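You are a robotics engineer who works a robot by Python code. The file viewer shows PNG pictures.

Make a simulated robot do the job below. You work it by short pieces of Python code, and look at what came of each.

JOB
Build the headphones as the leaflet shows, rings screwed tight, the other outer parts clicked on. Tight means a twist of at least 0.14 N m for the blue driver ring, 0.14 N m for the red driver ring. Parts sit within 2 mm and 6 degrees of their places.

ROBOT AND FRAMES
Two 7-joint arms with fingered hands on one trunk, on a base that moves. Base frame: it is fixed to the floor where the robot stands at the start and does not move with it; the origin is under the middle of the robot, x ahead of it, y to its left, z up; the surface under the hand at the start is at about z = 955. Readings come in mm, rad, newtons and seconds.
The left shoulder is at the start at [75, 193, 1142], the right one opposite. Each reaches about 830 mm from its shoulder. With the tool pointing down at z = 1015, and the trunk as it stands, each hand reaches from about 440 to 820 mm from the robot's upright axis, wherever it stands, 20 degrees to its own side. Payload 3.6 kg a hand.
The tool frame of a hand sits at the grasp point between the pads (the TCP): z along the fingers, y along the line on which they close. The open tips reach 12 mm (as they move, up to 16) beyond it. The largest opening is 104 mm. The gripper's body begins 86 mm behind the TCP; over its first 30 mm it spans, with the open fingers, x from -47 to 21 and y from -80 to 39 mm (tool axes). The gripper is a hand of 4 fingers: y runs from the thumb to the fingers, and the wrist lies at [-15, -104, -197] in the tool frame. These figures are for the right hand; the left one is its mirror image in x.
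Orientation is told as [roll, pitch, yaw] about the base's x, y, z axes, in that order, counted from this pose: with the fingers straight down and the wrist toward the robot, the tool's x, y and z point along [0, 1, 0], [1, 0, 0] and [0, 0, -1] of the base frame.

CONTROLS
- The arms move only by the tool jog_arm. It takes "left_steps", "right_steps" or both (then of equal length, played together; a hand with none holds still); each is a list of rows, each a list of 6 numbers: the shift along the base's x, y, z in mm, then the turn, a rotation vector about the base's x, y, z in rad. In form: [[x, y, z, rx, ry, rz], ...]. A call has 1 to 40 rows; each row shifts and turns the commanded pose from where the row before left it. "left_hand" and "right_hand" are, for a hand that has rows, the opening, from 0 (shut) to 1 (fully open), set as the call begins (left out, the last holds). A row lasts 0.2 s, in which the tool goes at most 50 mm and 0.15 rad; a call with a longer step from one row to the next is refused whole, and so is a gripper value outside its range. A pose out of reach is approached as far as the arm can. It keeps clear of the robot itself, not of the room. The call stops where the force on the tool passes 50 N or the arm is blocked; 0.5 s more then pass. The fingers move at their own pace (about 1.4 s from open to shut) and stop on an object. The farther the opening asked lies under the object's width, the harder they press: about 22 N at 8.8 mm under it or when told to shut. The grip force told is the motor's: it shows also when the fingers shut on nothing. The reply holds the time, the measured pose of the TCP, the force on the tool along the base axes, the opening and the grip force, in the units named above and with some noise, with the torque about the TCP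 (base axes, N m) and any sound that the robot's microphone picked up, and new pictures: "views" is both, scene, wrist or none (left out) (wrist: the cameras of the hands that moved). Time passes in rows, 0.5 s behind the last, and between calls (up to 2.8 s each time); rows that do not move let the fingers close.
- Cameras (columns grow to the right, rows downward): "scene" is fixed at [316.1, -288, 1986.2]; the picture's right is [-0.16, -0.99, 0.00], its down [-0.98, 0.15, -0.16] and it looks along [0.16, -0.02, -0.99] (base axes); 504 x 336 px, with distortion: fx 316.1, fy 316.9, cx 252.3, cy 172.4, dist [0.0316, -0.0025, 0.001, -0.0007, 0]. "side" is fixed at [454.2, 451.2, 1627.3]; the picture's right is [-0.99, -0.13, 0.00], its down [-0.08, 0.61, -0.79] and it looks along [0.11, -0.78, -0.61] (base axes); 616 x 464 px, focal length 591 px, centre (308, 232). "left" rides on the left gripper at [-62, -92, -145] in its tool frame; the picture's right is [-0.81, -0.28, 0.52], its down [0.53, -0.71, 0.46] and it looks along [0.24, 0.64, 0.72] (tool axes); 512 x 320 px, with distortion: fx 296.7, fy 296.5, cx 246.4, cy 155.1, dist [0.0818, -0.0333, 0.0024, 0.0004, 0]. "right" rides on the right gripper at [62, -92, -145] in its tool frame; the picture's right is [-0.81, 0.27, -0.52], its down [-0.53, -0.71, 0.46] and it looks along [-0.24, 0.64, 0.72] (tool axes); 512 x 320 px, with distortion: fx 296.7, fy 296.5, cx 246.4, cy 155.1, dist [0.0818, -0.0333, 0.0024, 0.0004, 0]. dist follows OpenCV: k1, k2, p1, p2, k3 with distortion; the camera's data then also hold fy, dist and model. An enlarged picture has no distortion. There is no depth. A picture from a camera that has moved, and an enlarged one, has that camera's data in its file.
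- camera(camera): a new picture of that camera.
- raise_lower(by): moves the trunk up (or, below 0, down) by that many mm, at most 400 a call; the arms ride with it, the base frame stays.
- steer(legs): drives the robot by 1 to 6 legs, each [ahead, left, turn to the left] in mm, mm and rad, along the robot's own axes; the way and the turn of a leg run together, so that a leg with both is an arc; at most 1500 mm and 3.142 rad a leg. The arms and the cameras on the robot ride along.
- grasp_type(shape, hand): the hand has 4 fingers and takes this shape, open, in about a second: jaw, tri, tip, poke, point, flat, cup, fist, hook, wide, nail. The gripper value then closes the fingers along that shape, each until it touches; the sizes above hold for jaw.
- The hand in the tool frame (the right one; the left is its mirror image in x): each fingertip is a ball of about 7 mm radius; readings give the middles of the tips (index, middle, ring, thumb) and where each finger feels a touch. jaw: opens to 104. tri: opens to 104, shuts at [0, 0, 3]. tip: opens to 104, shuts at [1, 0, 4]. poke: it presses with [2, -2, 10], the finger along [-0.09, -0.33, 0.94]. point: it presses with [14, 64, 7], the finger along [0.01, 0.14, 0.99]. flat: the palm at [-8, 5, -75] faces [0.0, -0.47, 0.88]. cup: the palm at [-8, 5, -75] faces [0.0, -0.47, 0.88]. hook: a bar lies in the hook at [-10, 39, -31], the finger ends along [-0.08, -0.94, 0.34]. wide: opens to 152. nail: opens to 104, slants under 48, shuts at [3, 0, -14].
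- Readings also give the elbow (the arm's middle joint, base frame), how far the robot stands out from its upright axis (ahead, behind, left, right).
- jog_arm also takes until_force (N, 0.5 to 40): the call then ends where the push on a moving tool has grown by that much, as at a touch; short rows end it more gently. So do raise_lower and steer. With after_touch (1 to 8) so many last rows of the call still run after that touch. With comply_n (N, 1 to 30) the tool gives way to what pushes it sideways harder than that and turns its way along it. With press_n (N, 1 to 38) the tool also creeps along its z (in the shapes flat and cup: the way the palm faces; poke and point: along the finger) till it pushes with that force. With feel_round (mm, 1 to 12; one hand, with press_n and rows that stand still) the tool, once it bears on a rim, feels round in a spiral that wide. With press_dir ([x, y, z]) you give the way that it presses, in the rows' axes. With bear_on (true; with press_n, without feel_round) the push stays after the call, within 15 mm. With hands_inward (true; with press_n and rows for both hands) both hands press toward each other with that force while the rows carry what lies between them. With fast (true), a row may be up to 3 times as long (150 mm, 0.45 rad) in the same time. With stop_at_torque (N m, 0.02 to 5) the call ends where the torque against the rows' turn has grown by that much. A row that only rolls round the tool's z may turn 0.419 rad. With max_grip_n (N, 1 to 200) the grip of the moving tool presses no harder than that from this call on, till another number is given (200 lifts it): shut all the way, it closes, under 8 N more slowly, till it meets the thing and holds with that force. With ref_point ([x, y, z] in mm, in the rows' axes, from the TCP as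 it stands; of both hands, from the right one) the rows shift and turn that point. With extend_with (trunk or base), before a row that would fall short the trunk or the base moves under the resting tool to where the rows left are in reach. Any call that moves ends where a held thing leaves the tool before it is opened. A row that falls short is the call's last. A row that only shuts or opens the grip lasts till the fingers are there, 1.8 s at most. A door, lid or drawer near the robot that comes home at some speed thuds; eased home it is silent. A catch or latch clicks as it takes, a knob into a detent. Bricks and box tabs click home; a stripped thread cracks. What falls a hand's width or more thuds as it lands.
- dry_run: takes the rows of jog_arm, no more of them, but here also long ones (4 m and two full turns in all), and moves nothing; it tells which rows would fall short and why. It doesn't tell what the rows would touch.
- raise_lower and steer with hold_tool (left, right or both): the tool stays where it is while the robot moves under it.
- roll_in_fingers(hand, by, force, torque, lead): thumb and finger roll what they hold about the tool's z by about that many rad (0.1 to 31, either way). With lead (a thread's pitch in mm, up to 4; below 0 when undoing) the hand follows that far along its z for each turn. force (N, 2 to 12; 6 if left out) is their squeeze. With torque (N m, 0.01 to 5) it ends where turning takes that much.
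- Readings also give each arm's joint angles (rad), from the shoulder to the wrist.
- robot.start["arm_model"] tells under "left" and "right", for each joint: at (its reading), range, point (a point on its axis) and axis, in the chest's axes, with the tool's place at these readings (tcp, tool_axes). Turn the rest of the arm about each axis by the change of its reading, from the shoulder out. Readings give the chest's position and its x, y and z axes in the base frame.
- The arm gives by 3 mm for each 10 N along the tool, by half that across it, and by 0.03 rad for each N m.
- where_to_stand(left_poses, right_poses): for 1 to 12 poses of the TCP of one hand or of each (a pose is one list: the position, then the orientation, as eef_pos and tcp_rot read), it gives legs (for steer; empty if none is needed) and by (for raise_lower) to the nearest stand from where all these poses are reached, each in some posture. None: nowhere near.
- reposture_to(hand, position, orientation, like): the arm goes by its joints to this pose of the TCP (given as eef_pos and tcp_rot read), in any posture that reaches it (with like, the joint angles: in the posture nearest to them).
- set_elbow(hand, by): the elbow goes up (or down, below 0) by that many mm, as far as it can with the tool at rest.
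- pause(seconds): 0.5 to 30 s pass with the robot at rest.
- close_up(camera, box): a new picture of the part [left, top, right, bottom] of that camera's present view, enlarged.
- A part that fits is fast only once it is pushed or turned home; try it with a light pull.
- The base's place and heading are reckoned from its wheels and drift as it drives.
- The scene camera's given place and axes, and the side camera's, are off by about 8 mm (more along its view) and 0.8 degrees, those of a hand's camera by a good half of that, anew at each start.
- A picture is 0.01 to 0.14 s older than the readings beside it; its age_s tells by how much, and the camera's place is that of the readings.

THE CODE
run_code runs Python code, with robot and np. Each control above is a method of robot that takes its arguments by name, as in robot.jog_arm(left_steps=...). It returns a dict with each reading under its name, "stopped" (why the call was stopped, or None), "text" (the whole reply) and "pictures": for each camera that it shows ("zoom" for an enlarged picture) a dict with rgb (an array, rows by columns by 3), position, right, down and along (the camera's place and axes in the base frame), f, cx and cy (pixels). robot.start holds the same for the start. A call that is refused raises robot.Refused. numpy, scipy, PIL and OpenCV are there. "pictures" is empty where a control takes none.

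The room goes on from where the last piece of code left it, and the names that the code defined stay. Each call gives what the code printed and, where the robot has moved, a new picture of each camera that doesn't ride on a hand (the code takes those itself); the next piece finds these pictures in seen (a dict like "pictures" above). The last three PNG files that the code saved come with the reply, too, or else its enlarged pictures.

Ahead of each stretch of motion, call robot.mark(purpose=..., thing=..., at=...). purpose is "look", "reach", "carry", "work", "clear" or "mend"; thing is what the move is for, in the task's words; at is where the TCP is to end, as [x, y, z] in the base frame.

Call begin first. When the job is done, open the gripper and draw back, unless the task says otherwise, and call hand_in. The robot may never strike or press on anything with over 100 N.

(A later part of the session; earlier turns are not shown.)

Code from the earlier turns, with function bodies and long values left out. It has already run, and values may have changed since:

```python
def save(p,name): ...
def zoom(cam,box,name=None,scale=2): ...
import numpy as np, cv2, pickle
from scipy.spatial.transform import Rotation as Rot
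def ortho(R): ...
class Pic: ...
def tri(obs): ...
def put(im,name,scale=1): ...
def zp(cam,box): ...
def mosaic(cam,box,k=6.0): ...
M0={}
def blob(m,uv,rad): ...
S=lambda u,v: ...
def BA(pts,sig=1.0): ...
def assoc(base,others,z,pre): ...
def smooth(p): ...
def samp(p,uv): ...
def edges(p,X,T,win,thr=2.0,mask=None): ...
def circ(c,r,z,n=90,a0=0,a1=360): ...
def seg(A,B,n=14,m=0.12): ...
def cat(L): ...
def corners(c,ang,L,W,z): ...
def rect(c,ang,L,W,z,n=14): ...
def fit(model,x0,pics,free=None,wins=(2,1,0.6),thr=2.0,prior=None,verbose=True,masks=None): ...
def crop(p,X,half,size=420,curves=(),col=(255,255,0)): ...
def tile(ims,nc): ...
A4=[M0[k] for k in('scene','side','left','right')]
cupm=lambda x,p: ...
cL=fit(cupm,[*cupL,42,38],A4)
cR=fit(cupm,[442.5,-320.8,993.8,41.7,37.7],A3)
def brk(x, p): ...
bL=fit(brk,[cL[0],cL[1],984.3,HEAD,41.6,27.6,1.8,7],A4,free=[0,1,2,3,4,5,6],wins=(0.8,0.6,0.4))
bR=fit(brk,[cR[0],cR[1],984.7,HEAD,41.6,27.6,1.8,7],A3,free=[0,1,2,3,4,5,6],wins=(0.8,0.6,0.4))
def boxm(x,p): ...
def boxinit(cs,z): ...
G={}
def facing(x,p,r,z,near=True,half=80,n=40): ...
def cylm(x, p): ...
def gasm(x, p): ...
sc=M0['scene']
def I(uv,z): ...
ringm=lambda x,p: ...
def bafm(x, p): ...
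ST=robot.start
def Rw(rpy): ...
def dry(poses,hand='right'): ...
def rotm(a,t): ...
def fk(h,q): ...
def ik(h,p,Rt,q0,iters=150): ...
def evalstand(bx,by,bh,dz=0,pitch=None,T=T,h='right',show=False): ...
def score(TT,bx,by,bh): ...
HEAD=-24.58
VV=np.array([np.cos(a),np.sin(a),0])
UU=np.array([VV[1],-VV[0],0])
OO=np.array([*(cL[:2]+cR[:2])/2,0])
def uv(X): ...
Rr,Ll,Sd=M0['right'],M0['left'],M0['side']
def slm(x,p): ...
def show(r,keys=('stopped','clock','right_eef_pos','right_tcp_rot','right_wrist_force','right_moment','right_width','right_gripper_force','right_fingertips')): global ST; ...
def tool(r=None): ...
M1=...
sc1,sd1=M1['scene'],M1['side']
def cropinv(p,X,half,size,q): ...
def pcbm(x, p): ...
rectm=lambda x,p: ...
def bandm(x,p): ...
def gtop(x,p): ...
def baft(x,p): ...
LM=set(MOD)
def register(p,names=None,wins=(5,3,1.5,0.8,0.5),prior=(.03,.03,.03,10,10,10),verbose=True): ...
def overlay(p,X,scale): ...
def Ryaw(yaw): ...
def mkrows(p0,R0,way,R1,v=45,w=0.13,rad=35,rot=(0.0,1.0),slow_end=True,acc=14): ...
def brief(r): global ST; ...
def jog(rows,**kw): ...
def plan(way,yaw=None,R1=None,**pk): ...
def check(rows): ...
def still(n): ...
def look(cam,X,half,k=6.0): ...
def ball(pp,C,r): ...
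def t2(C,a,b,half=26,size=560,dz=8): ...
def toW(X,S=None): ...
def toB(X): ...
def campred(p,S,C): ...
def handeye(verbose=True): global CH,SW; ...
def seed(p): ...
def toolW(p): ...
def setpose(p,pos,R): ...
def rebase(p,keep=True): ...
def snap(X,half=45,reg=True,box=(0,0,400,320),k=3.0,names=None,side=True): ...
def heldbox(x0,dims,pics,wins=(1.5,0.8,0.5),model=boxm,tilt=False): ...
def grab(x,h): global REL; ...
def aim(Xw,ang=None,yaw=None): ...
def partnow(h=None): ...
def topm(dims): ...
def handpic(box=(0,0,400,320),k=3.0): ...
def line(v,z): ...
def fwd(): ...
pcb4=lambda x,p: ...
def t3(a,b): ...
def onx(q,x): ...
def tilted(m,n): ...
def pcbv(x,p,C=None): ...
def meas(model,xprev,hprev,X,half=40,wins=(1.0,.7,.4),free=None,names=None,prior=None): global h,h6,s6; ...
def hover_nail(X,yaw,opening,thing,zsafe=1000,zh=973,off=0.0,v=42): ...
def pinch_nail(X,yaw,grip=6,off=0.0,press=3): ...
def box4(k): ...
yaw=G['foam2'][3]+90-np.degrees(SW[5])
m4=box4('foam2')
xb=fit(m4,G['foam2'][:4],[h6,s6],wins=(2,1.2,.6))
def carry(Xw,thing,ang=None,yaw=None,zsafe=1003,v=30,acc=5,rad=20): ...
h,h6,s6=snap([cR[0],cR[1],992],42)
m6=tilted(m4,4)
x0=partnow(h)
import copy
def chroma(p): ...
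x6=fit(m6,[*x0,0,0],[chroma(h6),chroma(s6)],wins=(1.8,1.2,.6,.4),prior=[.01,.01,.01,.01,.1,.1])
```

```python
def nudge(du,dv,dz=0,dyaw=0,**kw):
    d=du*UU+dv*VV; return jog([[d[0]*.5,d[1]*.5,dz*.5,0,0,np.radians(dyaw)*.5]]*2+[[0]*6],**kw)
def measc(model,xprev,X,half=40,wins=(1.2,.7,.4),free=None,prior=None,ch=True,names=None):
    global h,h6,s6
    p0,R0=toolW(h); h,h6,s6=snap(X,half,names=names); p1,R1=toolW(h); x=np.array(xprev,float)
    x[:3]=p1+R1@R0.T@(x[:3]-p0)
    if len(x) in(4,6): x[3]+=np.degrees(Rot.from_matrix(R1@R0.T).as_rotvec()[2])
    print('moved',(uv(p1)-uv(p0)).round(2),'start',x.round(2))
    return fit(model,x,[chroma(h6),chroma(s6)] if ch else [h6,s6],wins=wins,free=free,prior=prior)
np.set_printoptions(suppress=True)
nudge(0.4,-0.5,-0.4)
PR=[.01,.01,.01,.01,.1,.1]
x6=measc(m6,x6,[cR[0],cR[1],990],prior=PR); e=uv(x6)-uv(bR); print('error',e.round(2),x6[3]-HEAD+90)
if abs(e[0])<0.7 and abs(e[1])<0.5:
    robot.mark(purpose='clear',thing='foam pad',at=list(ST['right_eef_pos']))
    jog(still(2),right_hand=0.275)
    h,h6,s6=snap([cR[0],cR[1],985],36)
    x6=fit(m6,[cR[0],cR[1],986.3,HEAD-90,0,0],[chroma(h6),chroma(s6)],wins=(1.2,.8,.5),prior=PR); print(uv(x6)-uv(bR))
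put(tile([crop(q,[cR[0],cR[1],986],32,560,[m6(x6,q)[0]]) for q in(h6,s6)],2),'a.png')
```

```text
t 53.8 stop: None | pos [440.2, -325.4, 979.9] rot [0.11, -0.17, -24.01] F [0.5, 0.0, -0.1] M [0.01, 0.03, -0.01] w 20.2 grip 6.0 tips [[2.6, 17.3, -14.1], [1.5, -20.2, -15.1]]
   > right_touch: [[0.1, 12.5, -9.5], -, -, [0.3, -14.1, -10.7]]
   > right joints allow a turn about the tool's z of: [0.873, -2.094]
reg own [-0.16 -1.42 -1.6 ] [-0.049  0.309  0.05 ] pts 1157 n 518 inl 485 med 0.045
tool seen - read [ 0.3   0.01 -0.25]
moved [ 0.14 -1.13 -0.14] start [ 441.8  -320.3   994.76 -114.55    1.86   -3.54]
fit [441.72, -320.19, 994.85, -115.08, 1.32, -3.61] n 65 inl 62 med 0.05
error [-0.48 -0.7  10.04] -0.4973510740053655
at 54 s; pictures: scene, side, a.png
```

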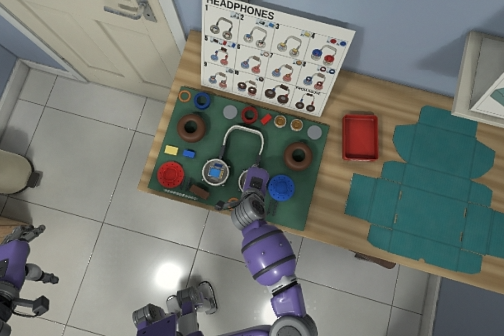

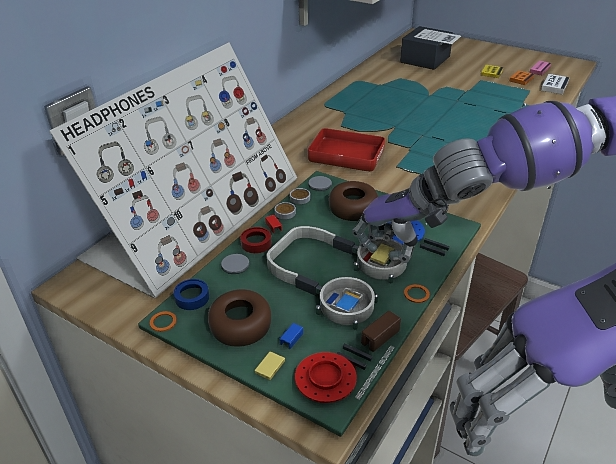

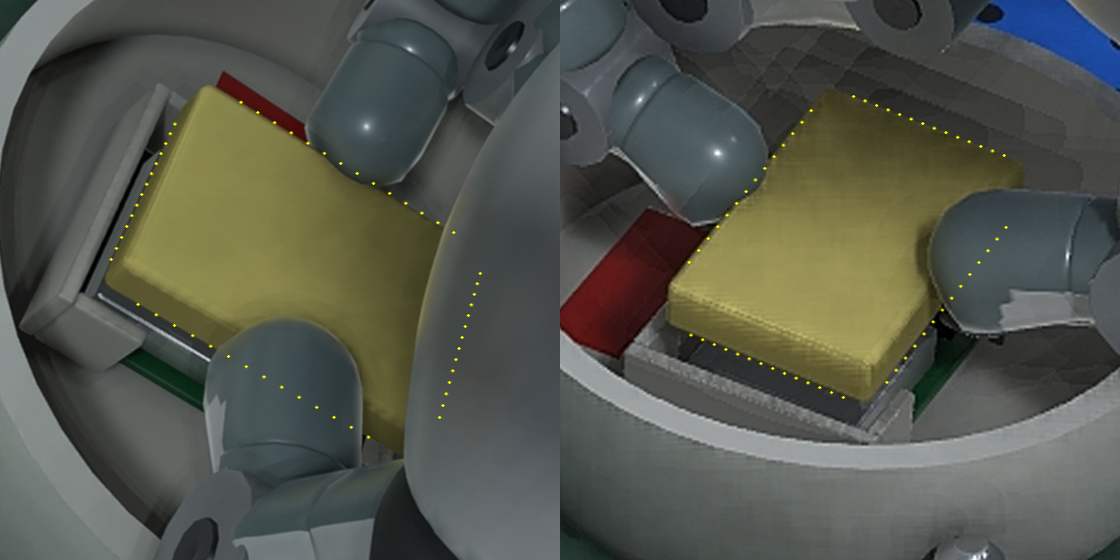

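```python
robot.mark(purpose='clear',thing='foam pad',at=list(ST['right_eef_pos']))
d=0.25*UU+0.2*VV
jog([[d[0],d[1],0,0,0,0],[0]*6],right_hand=0.275)
h,h6,s6=snap([cR[0],cR[1],985],36)
x6=fit(m6,[cR[0],cR[1],986.3,HEAD-90,0,0],[chroma(h6),chroma(s6)],wins=(1.2,.8,.5),prior=PR); print(uv(x6)-uv(bR))
put(tile([crop(q,[cR[0],cR[1],986],32,560,[m6(x6,q)[0]]) for q in(h6,s6)],2),'a.png')
```

```text
t 55.2 stop: None | pos [440.8, -326.0, 980.0] rot [0.11, -0.06, -24.01] F [0.3, -0.1, 1.3] M [0.0, 0.09, -0.02] w 28.9 grip 0.0 tips [[2.6, 21.0, -12.4], [2.4, -24.2, -15.6]]
   > right_touch: [-, -, -, [-0.2, -40.8, -10.1]]
   > right joints allow a turn about the tool's z of: [0.873, -2.094]
reg own [ 0.39 -1.86 -1.64] [-0.072  0.262  0.049] pts 1154 n 521 inl 493 med 0.045
tool seen - read [ 0.68 -0.49  0.35]
fit [442.25, -320.97, 987.14, -112.83, 1.51, 0.13] n 57 inl 51 med 0.06
[0.01 0.1  2.33]
at 55 s; pictures: scene, side, a.png
```

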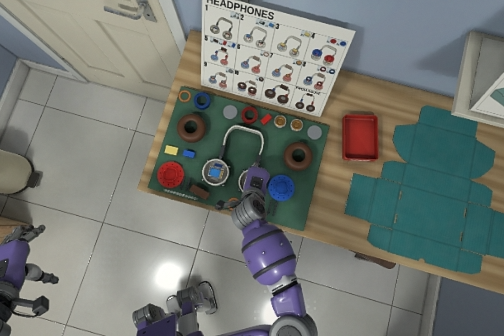

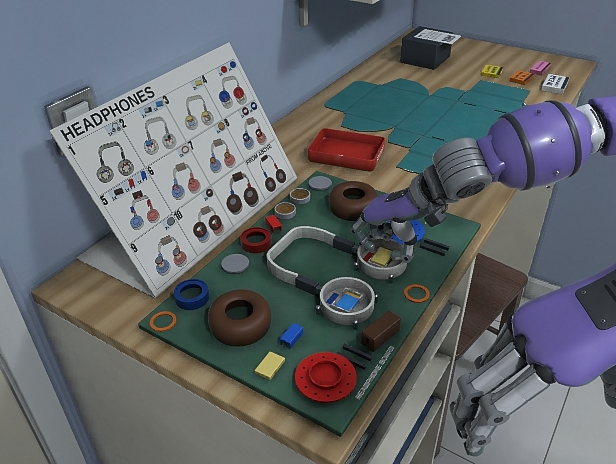

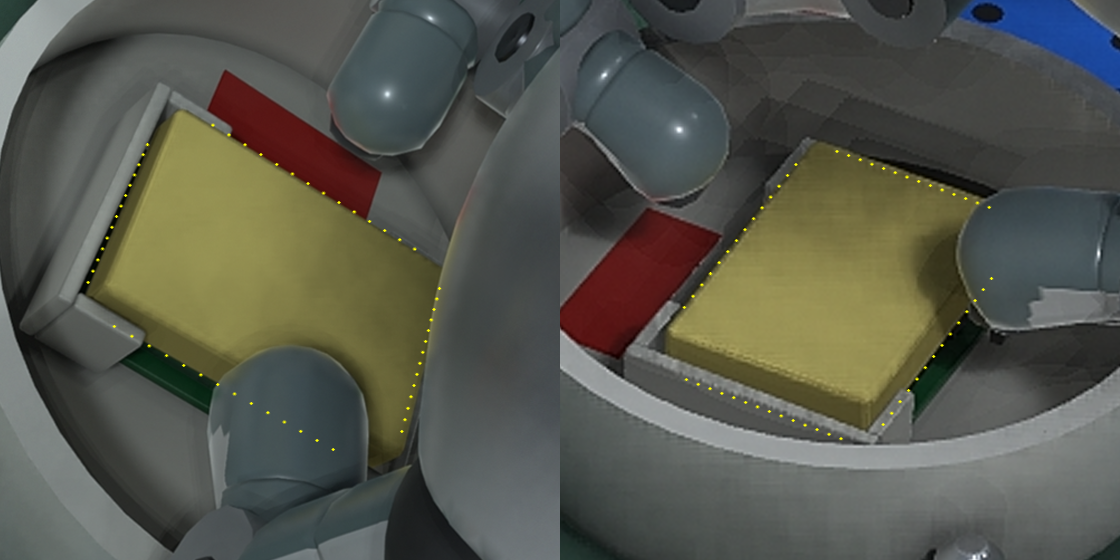

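```python
def cush(x,p):
    """silhouette of a cushion: cx,cy,zbottom,outer radius,height,top rounding,bottom rounding"""
    pos=p.pose()[0]; a=np.radians(np.linspace(0,360,90,endpoint=False)); e=np.stack([np.cos(a),np.sin(a),0*a],1); X=np.array([x[0],x[1],x[2]+x[4]/2])+e*x[3]
    for _ in range(3):
        d=pos-X; ph=np.arctan2(-(d*e).sum(1),d[:,2]); up=ph>0; r=np.where(up,x[5],x[6]); zc=np.where(up,x[2]+x[4]-x[5],x[2]+x[6])
        X=np.array([x[0],x[1],0])+e*(x[3]-r+r*np.cos(ph))[:,None]; X[:,2]=zc+r*np.sin(ph)
    T=np.roll(X,-1,0)-np.roll(X,1,0); return X,T/np.linalg.norm(T,axis=1,keepdims=True)
c0=sc.onz(np.array([307.,296]),987)
G['cu1']=fit(cush,[c0[0],c0[1],970.5,46,33,13,8],[chroma(q) for q in A4+[M1['right']]],wins=(4,3,2,1,.6),prior=[.01,.01,1,.01,.01,.05,.05])
c0=sc.onz(np.array([940.,462]),987)
G['cu2']=fit(cush,[c0[0],c0[1],*G['cu1'][2:]],[chroma(q) for q in (sc1,sd1,M0['right'])],free=[0,1],wins=(4,3,2,1,.6))
print(uv(G['cu1']),uv(G['cu2']))
put(tile([crop(q,G['cu1'][:3]+[0,0,16],58,400,[cush(G['cu1'],q)[0]]) for q in(Sd,Ll,Rr)],3),'a.png')
tp,tR=toolW(h); CX=tp+tR@np.array([0,10,-45.]); s7=look('side',CX,75); sc7=look('scene',CX,75)
grid=[np.array([tp+tR@np.array([x_,y_,z_]) for y_ in range(-60,71,10) for z_ in range(-100,1,10)]) for x_ in(10,)]
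put(tile([crop(s7,CX,75,750,grid),crop(sc7,CX,75,750)],2),'b.png')
```

```text
fit [648.26, -155.66, 961.03, 46.63, 44.95, 15.43, 17.31] n 289 inl 259 med 0.1
fit [502.84, -481.05, 961.03, 46.63, 44.95, 15.43, 17.31] n 134 inl 109 med 0.12
[-176.45  118.53  961.03] [179.94 121.64 961.03]
at 55 s; pictures: a.png, b.png
```

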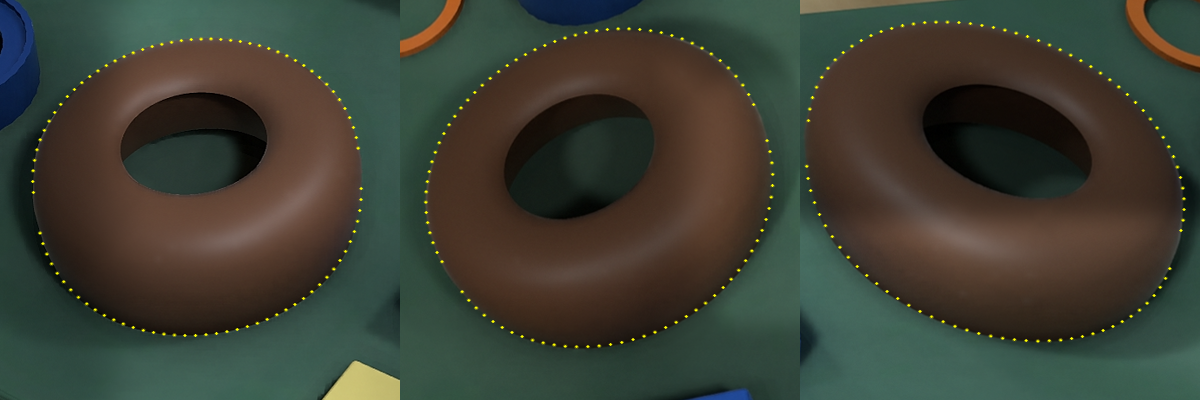

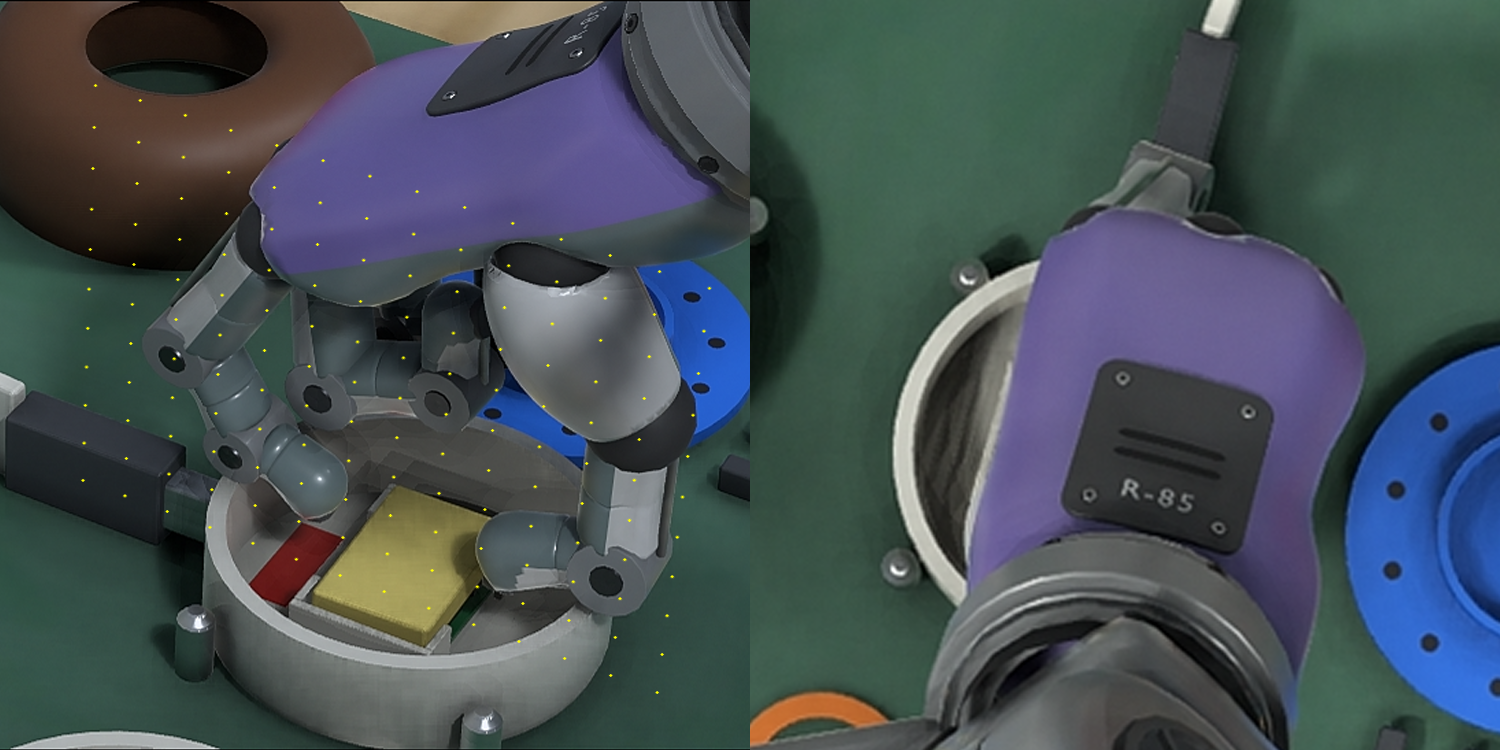

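```python
F1=G['foam1']; print(F1)
for psi in(-22,-27,-31,-35,-39):
    out=[]
    for s_ in(0,5,8,11):
        a=np.radians(psi); f=np.array([np.cos(a),np.sin(a)]); l=np.array([-f[1],f[0]]); a0=np.radians(F1[3]); c=F1[:2]-s_*np.array([np.cos(a0),np.sin(a0)])
        th=np.array([c-f*y+l*x for y,w in((30,6),(36,7),(42,7.5),(47,9),(51,9)) for x in(-w,w)])
        ix=np.array([c+f*57.5+l*x for x in(-8,8)]+[c+f*31+l*x for x in(-20,-36)])
        out.append((round(np.linalg.norm(th-G['rbaf'][:2],axis=1).min()-42,1),round(np.linalg.norm(ix-G['cu1'][:2],axis=1).min()-46.6,1)))
    print(psi,[(float(a),float(b)) for a,b in out])
```

```text
[ 588.47782924  -79.83975078  976.98924233 -111.92811584   38.418529
   24.70548942  969.92467403]
-22 [(-13.0, 1.2), (-10.9, 5.5), (-9.3, 8.1), (-7.5, 10.7)]
-27 [(-11.6, -2.3), (-8.9, 1.7), (-7.0, 4.2), (-5.0, 6.8)]
-31 [(-9.9, -4.6), (-6.8, -0.8), (-4.7, 1.6), (-2.5, 4.1)]
-35 [(-7.6, -6.4), (-4.2, -2.9), (-2.0, -0.6), (0.3, 1.7)]
-39 [(-5.0, -7.6), (-1.4, -4.4), (0.9, -2.3), (3.3, -0.1)]
at 55 s; pictures: none, as the robot has not moved
```

```python
a0=np.radians(F1[3]); PF=F1[:3]-9.5*np.array([np.cos(a0),np.sin(a0),0]); yaw=-35.2
B=hover_nail(PF,yaw,0.29,'foam pad',zsafe=1005,zh=975)
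h,h6,s6=snap(F1[:3],60)
xb=fit(box4('foam2'),[*F1[:2],976.6,F1[3]],[chroma(q) for q in(h6,s6,M0['scene'],M0['left'])],wins=(1,.6,.4))
put(tile([crop(q,xb[:3]+[0,0,10],60,640,[box4('foam2')(xb,q)[0]]) for q in(h6,s6)],2),'a.png')
```

```text
14 rows: every row is in reach
t 58.5 stop: None | pos [592.4, -73.4, 974.7] rot [-0.11, 0.11, -35.35] F [0.2, -0.4, 0.5] M [-0.01, 0.02, 0.0] w 29.1 grip 0.0 tips [[1.9, 22.1, -12.9], [1.6, -22.7, -15.7]]
   > right joints allow a turn about the tool's z of: [1.222, -2.094]
reg own [ 0.63  0.85 -1.06] [-0.19   0.295  0.053] pts 466 n 207 inl 204 med 0.027
tool seen - read [ 1.03 -0.06 -1.02]
fit [588.86, -79.64, 976.59, -111.9] n 100 inl 80 med 0.05
at 58 s; pictures: scene, side, a.png
```

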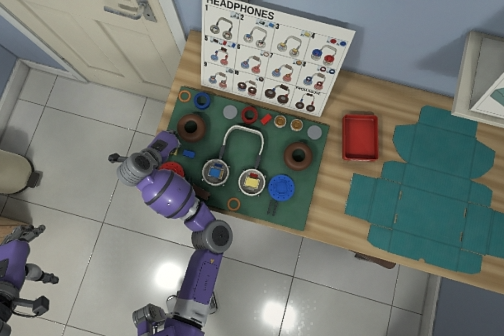

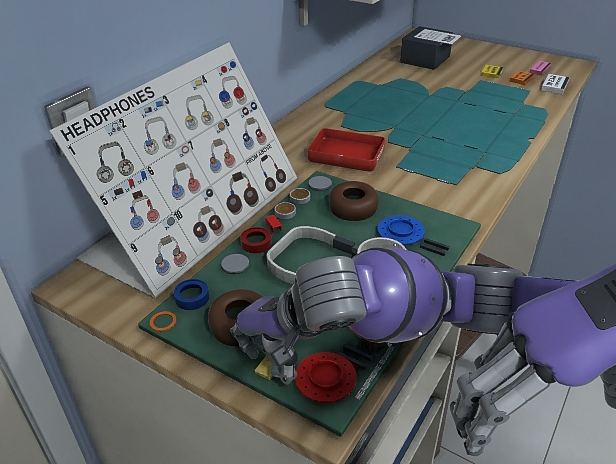

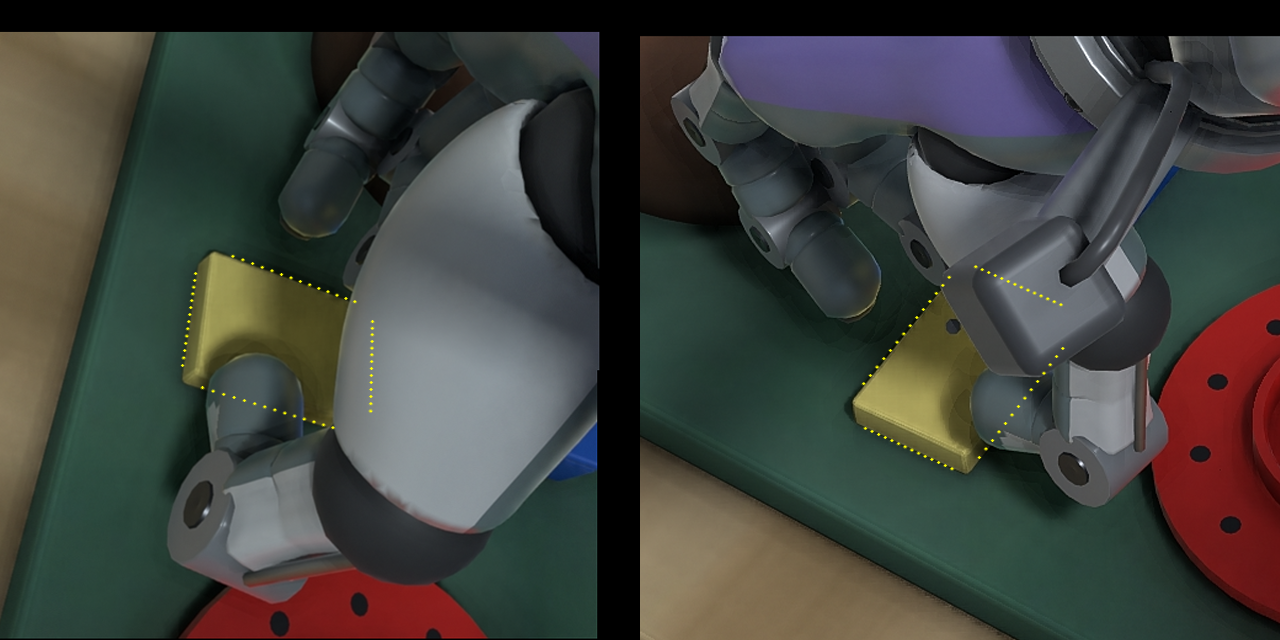

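```python
PF=xb[:3]-9.3*np.array([np.cos(a0),np.sin(a0),0])
pinch_nail(PF,yaw,grip=6,off=0.4)
LM.discard('foam1')
h,h6,s6=snap(F1[:3],40)
best=[fit(m4,[xb[0],xb[1],976.6,xb[3]+da],[chroma(h6),chroma(s6)],wins=(2,1.2,.6)) for da in(0,-6,-12)]
put(tile([crop(q,xb[:3]+[0,0,3],35,560,[m4(b_,q)[0] for b_ in best[1:2]]) for q in(h6,s6)],2),'a.png')
```

```text
correction [-1.02 -0.66] gap 12.9
t 60.2 stop: None | pos [590.6, -74.7, 962.1] rot [-0.11, 0.11, -35.35] F [0.3, 0.0, 0.7] M [-0.01, -0.02, 0.01] w 29.1 grip 0.1 tips [[1.9, 22.1, -12.9], [1.6, -22.7, -15.7]]
   > right_mean force: [0.11, 0.24, -0.27]
   > right joints allow a turn about the tool's z of: [1.222, -2.094]
t 61.9 stop: None | pos [590.2, -74.4, 961.6] rot [-0.06, -0.11, -35.24] F [-1.5, 0.5, 3.6] M [0.0, 0.0, 0.04] w 22.5 grip 6.3 tips [[3.4, 17.9, -13.3], [2.9, -19.7, -14.9]]
   > right_mean force: [-0.89, 0.28, 3.32]
   > right_touch: [[-1.0, 12.5, -8.8], -, -, [7.0, -15.1, -10.0]]
   > right joints allow a turn about the tool's z of: [1.222, -2.094]
reg own [ 1.28  1.49 -0.65] [-0.294  0.446  0.032] pts 391 n 200 inl 198 med 0.033
tool seen - read [ 0.88 -0.46 -1.51]
fit [588.61, -81.39, 973.29, -115.02] n 42 inl 42 med 0.01
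fit [588.58, -81.37, 973.3, -115.0] n 44 inl 43 med 0.01
fit [588.61, -81.4, 973.27, -115.03] n 41 inl 38 med 0.02
at 62 s; pictures: scene, side, a.png
```

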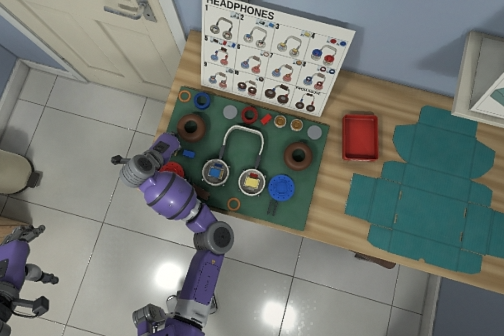

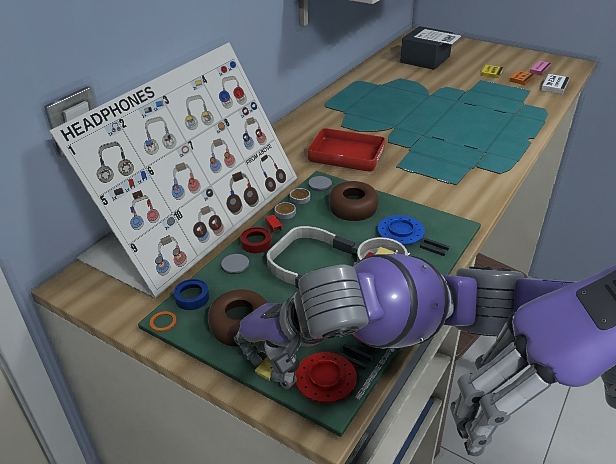

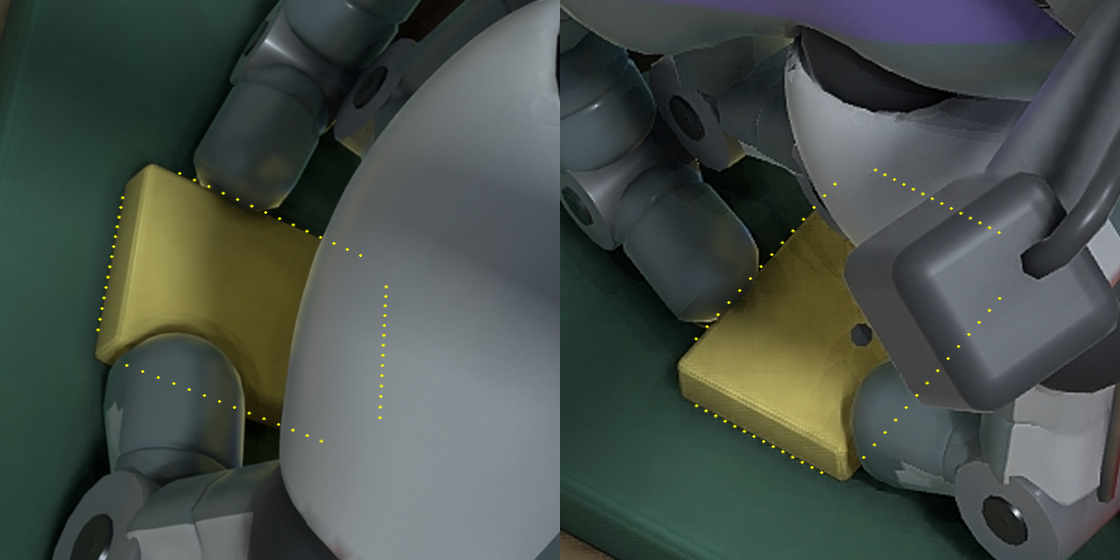

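```python
xb=fit(m4,[588.6,-79.6,976.6,-115],[chroma(h6),chroma(s6)],free=[0,1,3],wins=(1.5,.8,.5)); grab(xb,h)
carry([bL[0],bL[1],993.5+6],'foam pad',HEAD-90,zsafe=1003)
h,h6,s6=snap([cL[0],cL[1],992],42)
x0=partnow(h); x6=fit(m6,[*x0,0,0],[chroma(h6),chroma(s6)],wins=(3,2,1.2,.6,.4),prior=PR); print('expected',x0.round(2),'error',uv(x6)-uv(bL))
put(tile([crop(q,[cL[0],cL[1],992],40,600,[m6(x6,q)[0]]) for q in(h6,s6)],2),'a.png')
```

```text
fit [587.04, -78.98, 976.6, -114.98] n 28 inl 22 med 0.02
in tool [ -6.19  -0.18 -13.94] -80.1
13 rows: every row is in reach
t 65.0 stop: None | pos [494.7, -209.8, 982.2] rot [-0.17, 0.23, -34.66] F [-0.4, 0.0, 0.3] M [-0.01, -0.03, 0.03] w 21.7 grip 5.4 tips [[3.4, 17.9, -13.3], [3.3, -19.3, -15.6]]
   > right_touch: [[0.5, 13.2, -9.0], -, -, [4.7, -14.5, -11.1]]
   > right joints allow a turn about the tool's z of: [0.349, -2.443]
reg own [ 0.04 -0.33 -1.9 ] [-0.049  0.358  0.014] pts 1118 n 404 inl 359 med 0.044
tool seen - read [ 0.37  0.44 -0.48]
fit [492.61, -213.98, 995.96, -118.67, -3.09, -0.52] n 51 inl 50 med 0.03
expected [ 492.32 -212.81  998.19 -114.59] error [ 0.91  1.31 11.39]
at 65 s; pictures: scene, side, a.png
```

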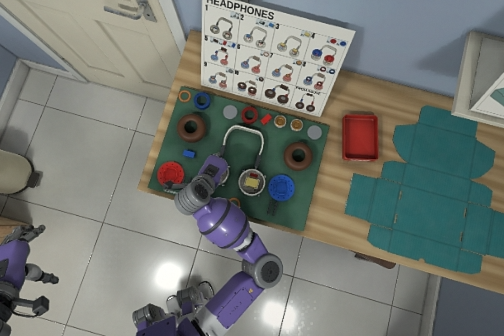

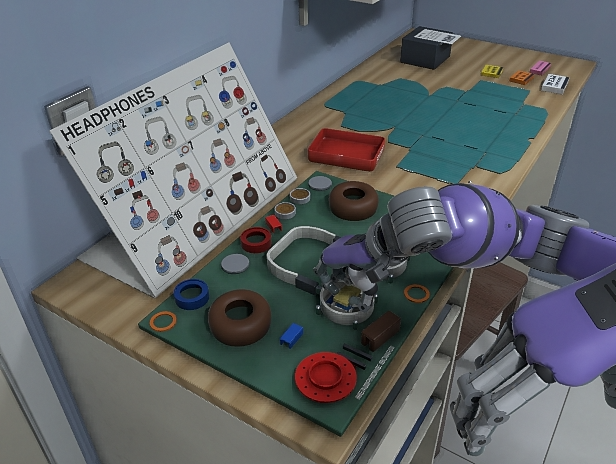

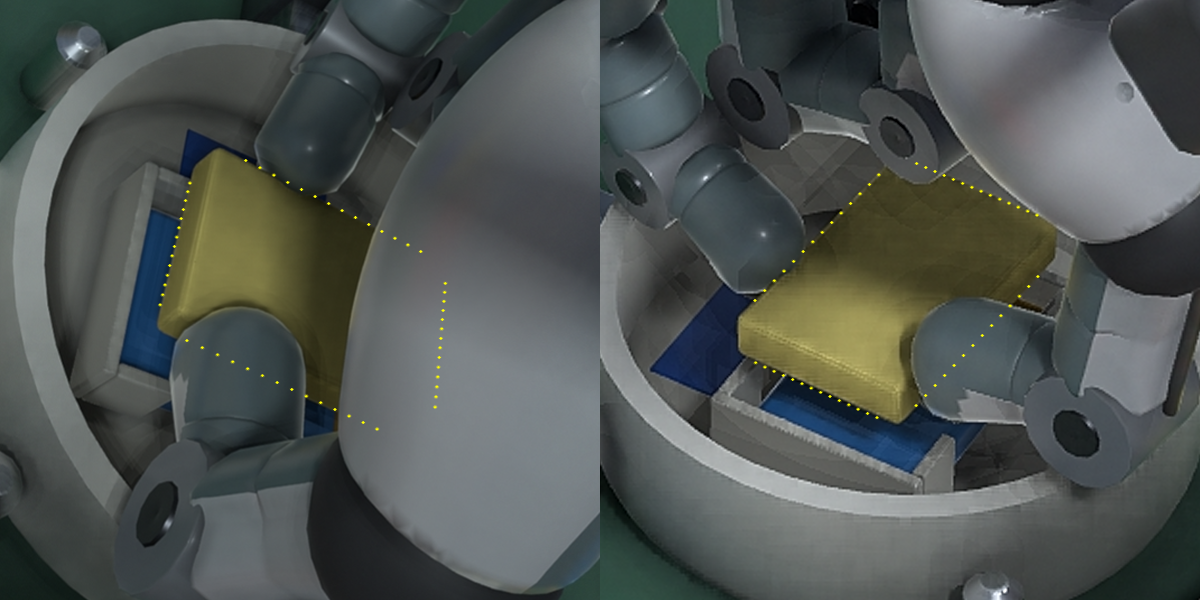

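```python
c6=look('scene',[cL[0],cL[1],992],40)
def foam(x,p):
    L,W,H=39.3,25.6,6.0; return boxm([x[0],x[1],x[2],x[3],L,W,x[2]-H],p)
# size of the pad as these edges see it, from the pad that lay free
G['foam1']=fit(boxm,G['foam1'],[sc,Sd,Ll,M1['right']],wins=(.6,.4)); print(G['foam2'])
for z0 in(996,997.5):
    xs=x6.copy(); xs[:3]+=(z0-x6[2])*np.array([-0.15,0.85,1])
    x7=fit(m6,xs,[h6,s6],wins=(.7,.5,.35),prior=PR); print(uv(x7)-uv(bL))
put(tile([crop(q,[cL[0],cL[1],996],27,500,[m6(x7,q)[0]]) for q in(h6,s6,c6)],3),'a.png')
```

```text
fit [588.44, -80.0, 976.41, -111.92, 39.06, 25.0, 970.1] n 182 inl 178 med 0.05
[ 403.04751467 -206.86161906  976.88888214 -112.67778583   38.95828127
   25.39574034  970.85391501]
fit [492.18, -213.57, 996.54, -118.49, -2.85, -0.04] n 53 inl 52 med 0.02
[ 0.72  0.75 11.97]
fit [492.18, -213.58, 996.51, -118.46, -2.74, 0.08] n 56 inl 55 med 0.03
[ 0.73  0.75 11.94]
at 65 s; pictures: a.png
```

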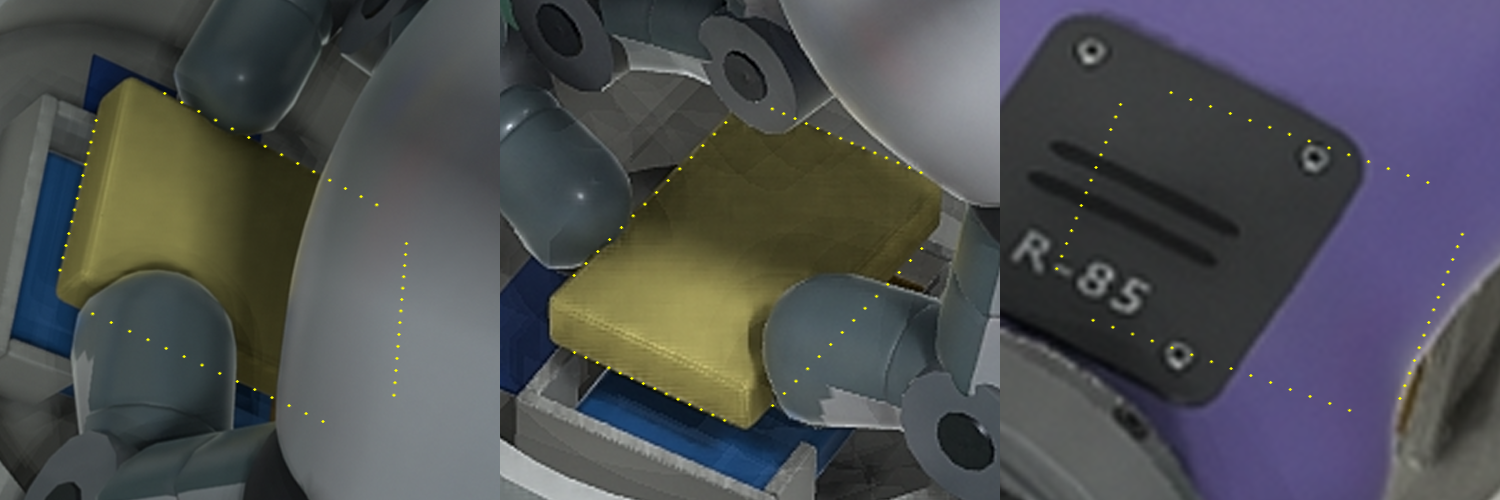

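```python
x7[:3]+=0.5*np.array([0.05,0.9,1.0]); print(uv(x7)-uv(bL),toolW(h)[0])
e=uv(x7)-uv(bL)
nudge(-e[0],-e[1],-1.2,4.4,ref_point=(x7[:3]-toolW(h)[0]).round(2).tolist())
x6=measc(m6,x7,[cL[0],cL[1],992],prior=PR,wins=(1.5,1,.6)); x6=fit(m6,x6,[h6,s6],wins=(.7,.5,.35),prior=PR); print('error',uv(x6)-uv(bL),x6[3]-HEAD+90)
put(tile([crop(q,[cL[0],cL[1],992],30,560,[m6(x6,q)[0]]) for q in(h6,s6)],2),'a.png')
```

```text
[ 0.31  0.58 12.44] [ 495.89330915 -207.79542277  984.23201889]
t 65.9 stop: None | pos [494.5, -209.1, 979.5] rot [-0.17, 0.23, -30.14] F [1.0, -0.7, 0.4] M [0.0, 0.02, 0.0] w 21.1 grip 6.4 tips [[3.4, 17.9, -13.3], [3.1, -19.6, -15.6]]
   > right_touch: [[-0.7, 12.9, -9.2], -, -, [4.0, -13.9, -11.4]]
   > right joints allow a turn about the tool's z of: [0.524, -2.443]
reg own [ 0.76 -0.61 -3.54] [-0.059  0.304  0.035] pts 1062 n 361 inl 338 med 0.04
tool seen - read [-0.38  0.68  1.3 ]
moved [-0.46 -1.25 -0.91] start [ 491.69 -212.45  996.11 -113.94   -2.74    0.08]
fit [491.84, -213.19, 994.77, -113.19, 0.03, -1.5] n 53 inl 52 med 0.02
fit [491.58, -212.92, 995.26, -113.54, -0.27, -0.93] n 52 inl 49 med 0.03
error [ 0.38 -0.07 10.69] 1.043566298461414
at 66 s; pictures: scene, side, a.png
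```

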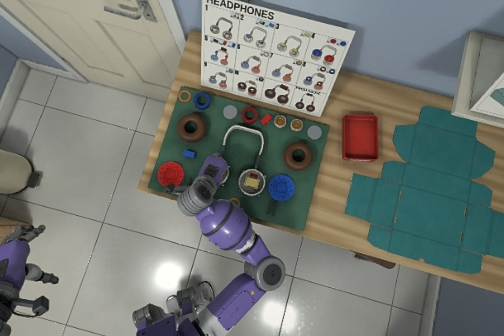

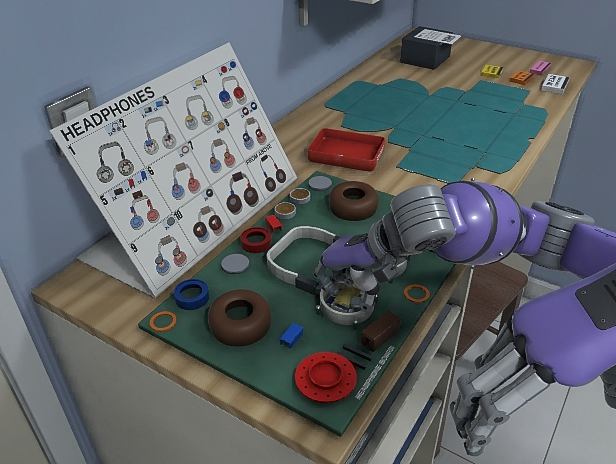

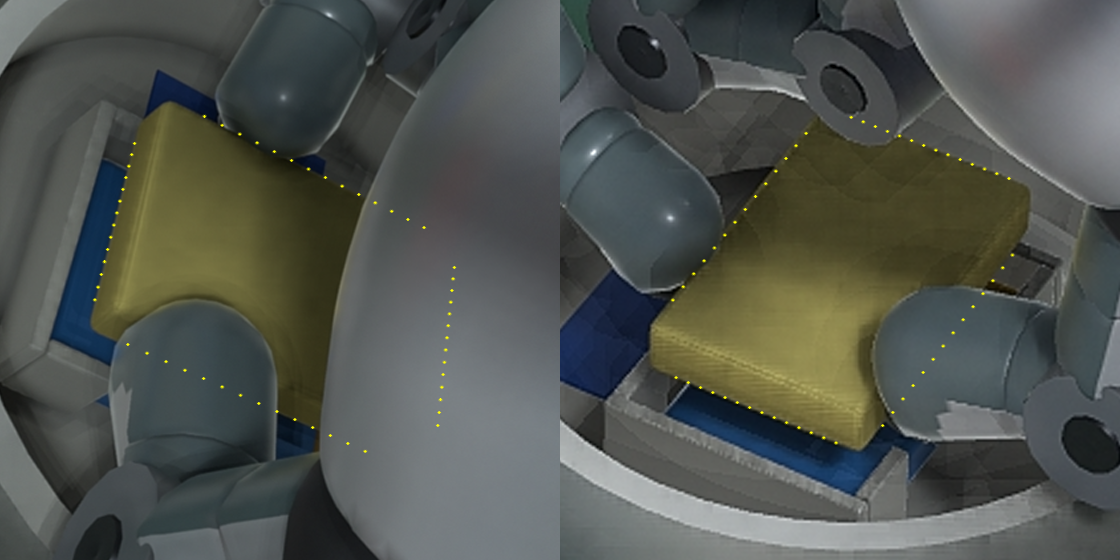

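```python
robot.mark(purpose='clear',thing='foam pad',at=list(ST['right_eef_pos']))
jog(still(2),right_hand=0.275)
h,h6,s6=snap([cL[0],cL[1],985],36)
x6=fit(m6,[cL[0],cL[1],986.3,HEAD-90,0,0],[chroma(h6),chroma(s6)],wins=(1.2,.8,.5),prior=PR); print(uv(x6)-uv(bL))
put(tile([crop(q,[cL[0],cL[1],986],32,560,[m6(x6,q)[0]]) for q in(h6,s6)],2),'a.png')
```

```text
t 67.4 stop: None | pos [494.4, -209.2, 979.5] rot [-0.17, 0.23, -30.14] F [-0.3, 0.2, -0.9] M [0.01, -0.01, -0.01] w 28.9 grip 0.0 tips [[2.2, 21.9, -13.4], [1.7, -22.8, -15.0]]
   > right_mean force: [0.01, -0.08, 0.06]
   > right joints allow a turn about the tool's z of: [0.524, -2.443]
reg own [ 0.83 -0.86 -3.42] [-0.003  0.32  -0.043] pts 1066 n 391 inl 361 med 0.044
tool seen - read [-0.27  0.66  1.26]
fit [492.56, -213.74, 986.12, -115.48, -3.42, -1.76] n 50 inl 50 med 0.02
[0.72 1.16 1.55]
at 67 s; pictures: scene, side, a.png
```

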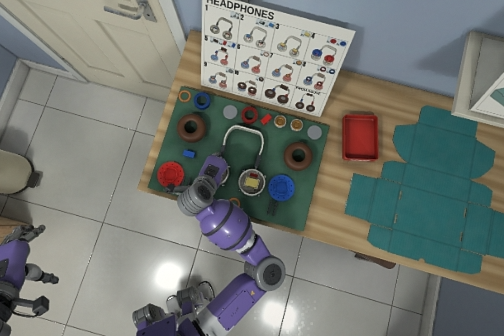

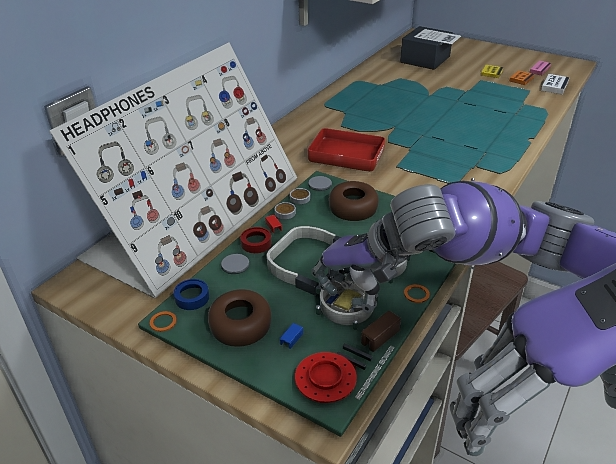

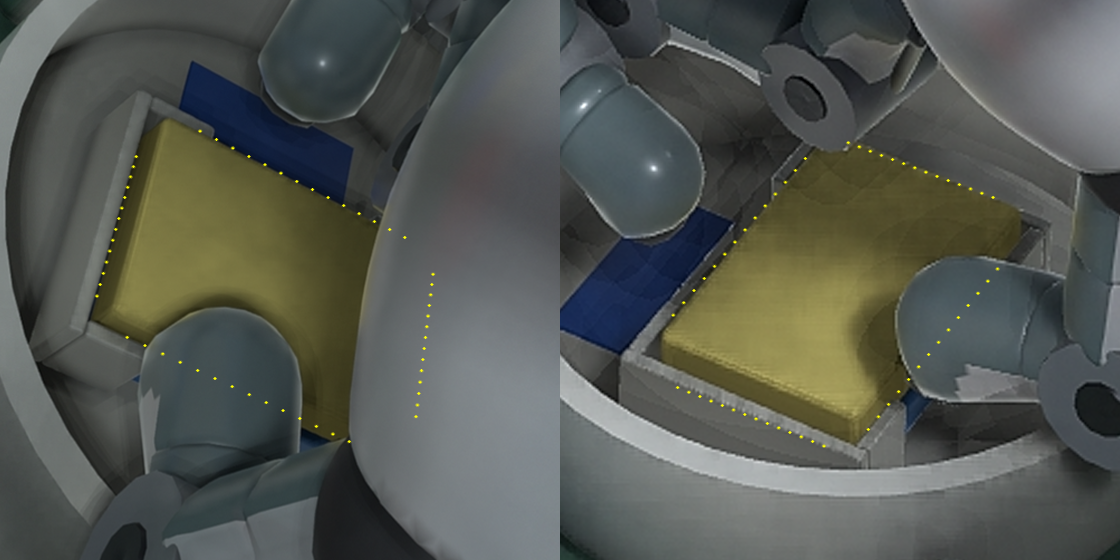

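```python
RB=G['rbaf']; yaw=-17.9
B=hover_nail([RB[0],RB[1],977.7],yaw,0.47,'red baffle',zsafe=1003,zh=981)
print(ST['right_fingertips'])
h,h6,s6=snap([RB[0],RB[1],985],55)
xb=fit(baft,RB,[h6,s6],free=[0,1],wins=(1,.5))
put(tile([crop(q,[RB[0],RB[1],985],55,560,[baft(xb,q)[0]]) for q in(h6,s6)],2),'a.png')
c6=look('scene',OO+[0,0,985],105); s7=look('side',[cR[0],cR[1],985],45)
put(tile([crop(c6,[cL[0],cL[1],985],45,400),crop(c6,[cR[0],cR[1],985],45,400),crop(s7,[cR[0],cR[1],985],45,400)],3),'b.png')
```

```text
10 rows: every row is in reach
t 69.8 stop: None | pos [508.9, -70.1, 982.2] rot [0.11, -0.4, -17.88] F [0.3, 0.4, -0.6] M [-0.01, 0.04, 0.02] w 49.3 grip 0.1 tips [[0.7, 31.7, -12.3], [0.3, -32.1, -14.9]]
   > right joints allow a turn about the tool's z of: [2.269, -3.491]
[[0.7, 31.7, -12.3], [-7.9, -3.9, -47.4], [-25.9, -7.1, -55.7], [0.3, -32.1, -14.9]]
reg own [ 0.7  -0.4  -1.56] [ 0.158  0.408 -0.003] pts 708 n 300 inl 288 med 0.057
tool seen - read [-0.14  1.01 -0.64]
fit [508.83, -68.51, 977.64, 41.82, 977.76, 23.06, 20.97, 984.17] n 238 inl 227 med 0.05
at 70 s; pictures: scene, side, a.png, b.png
```

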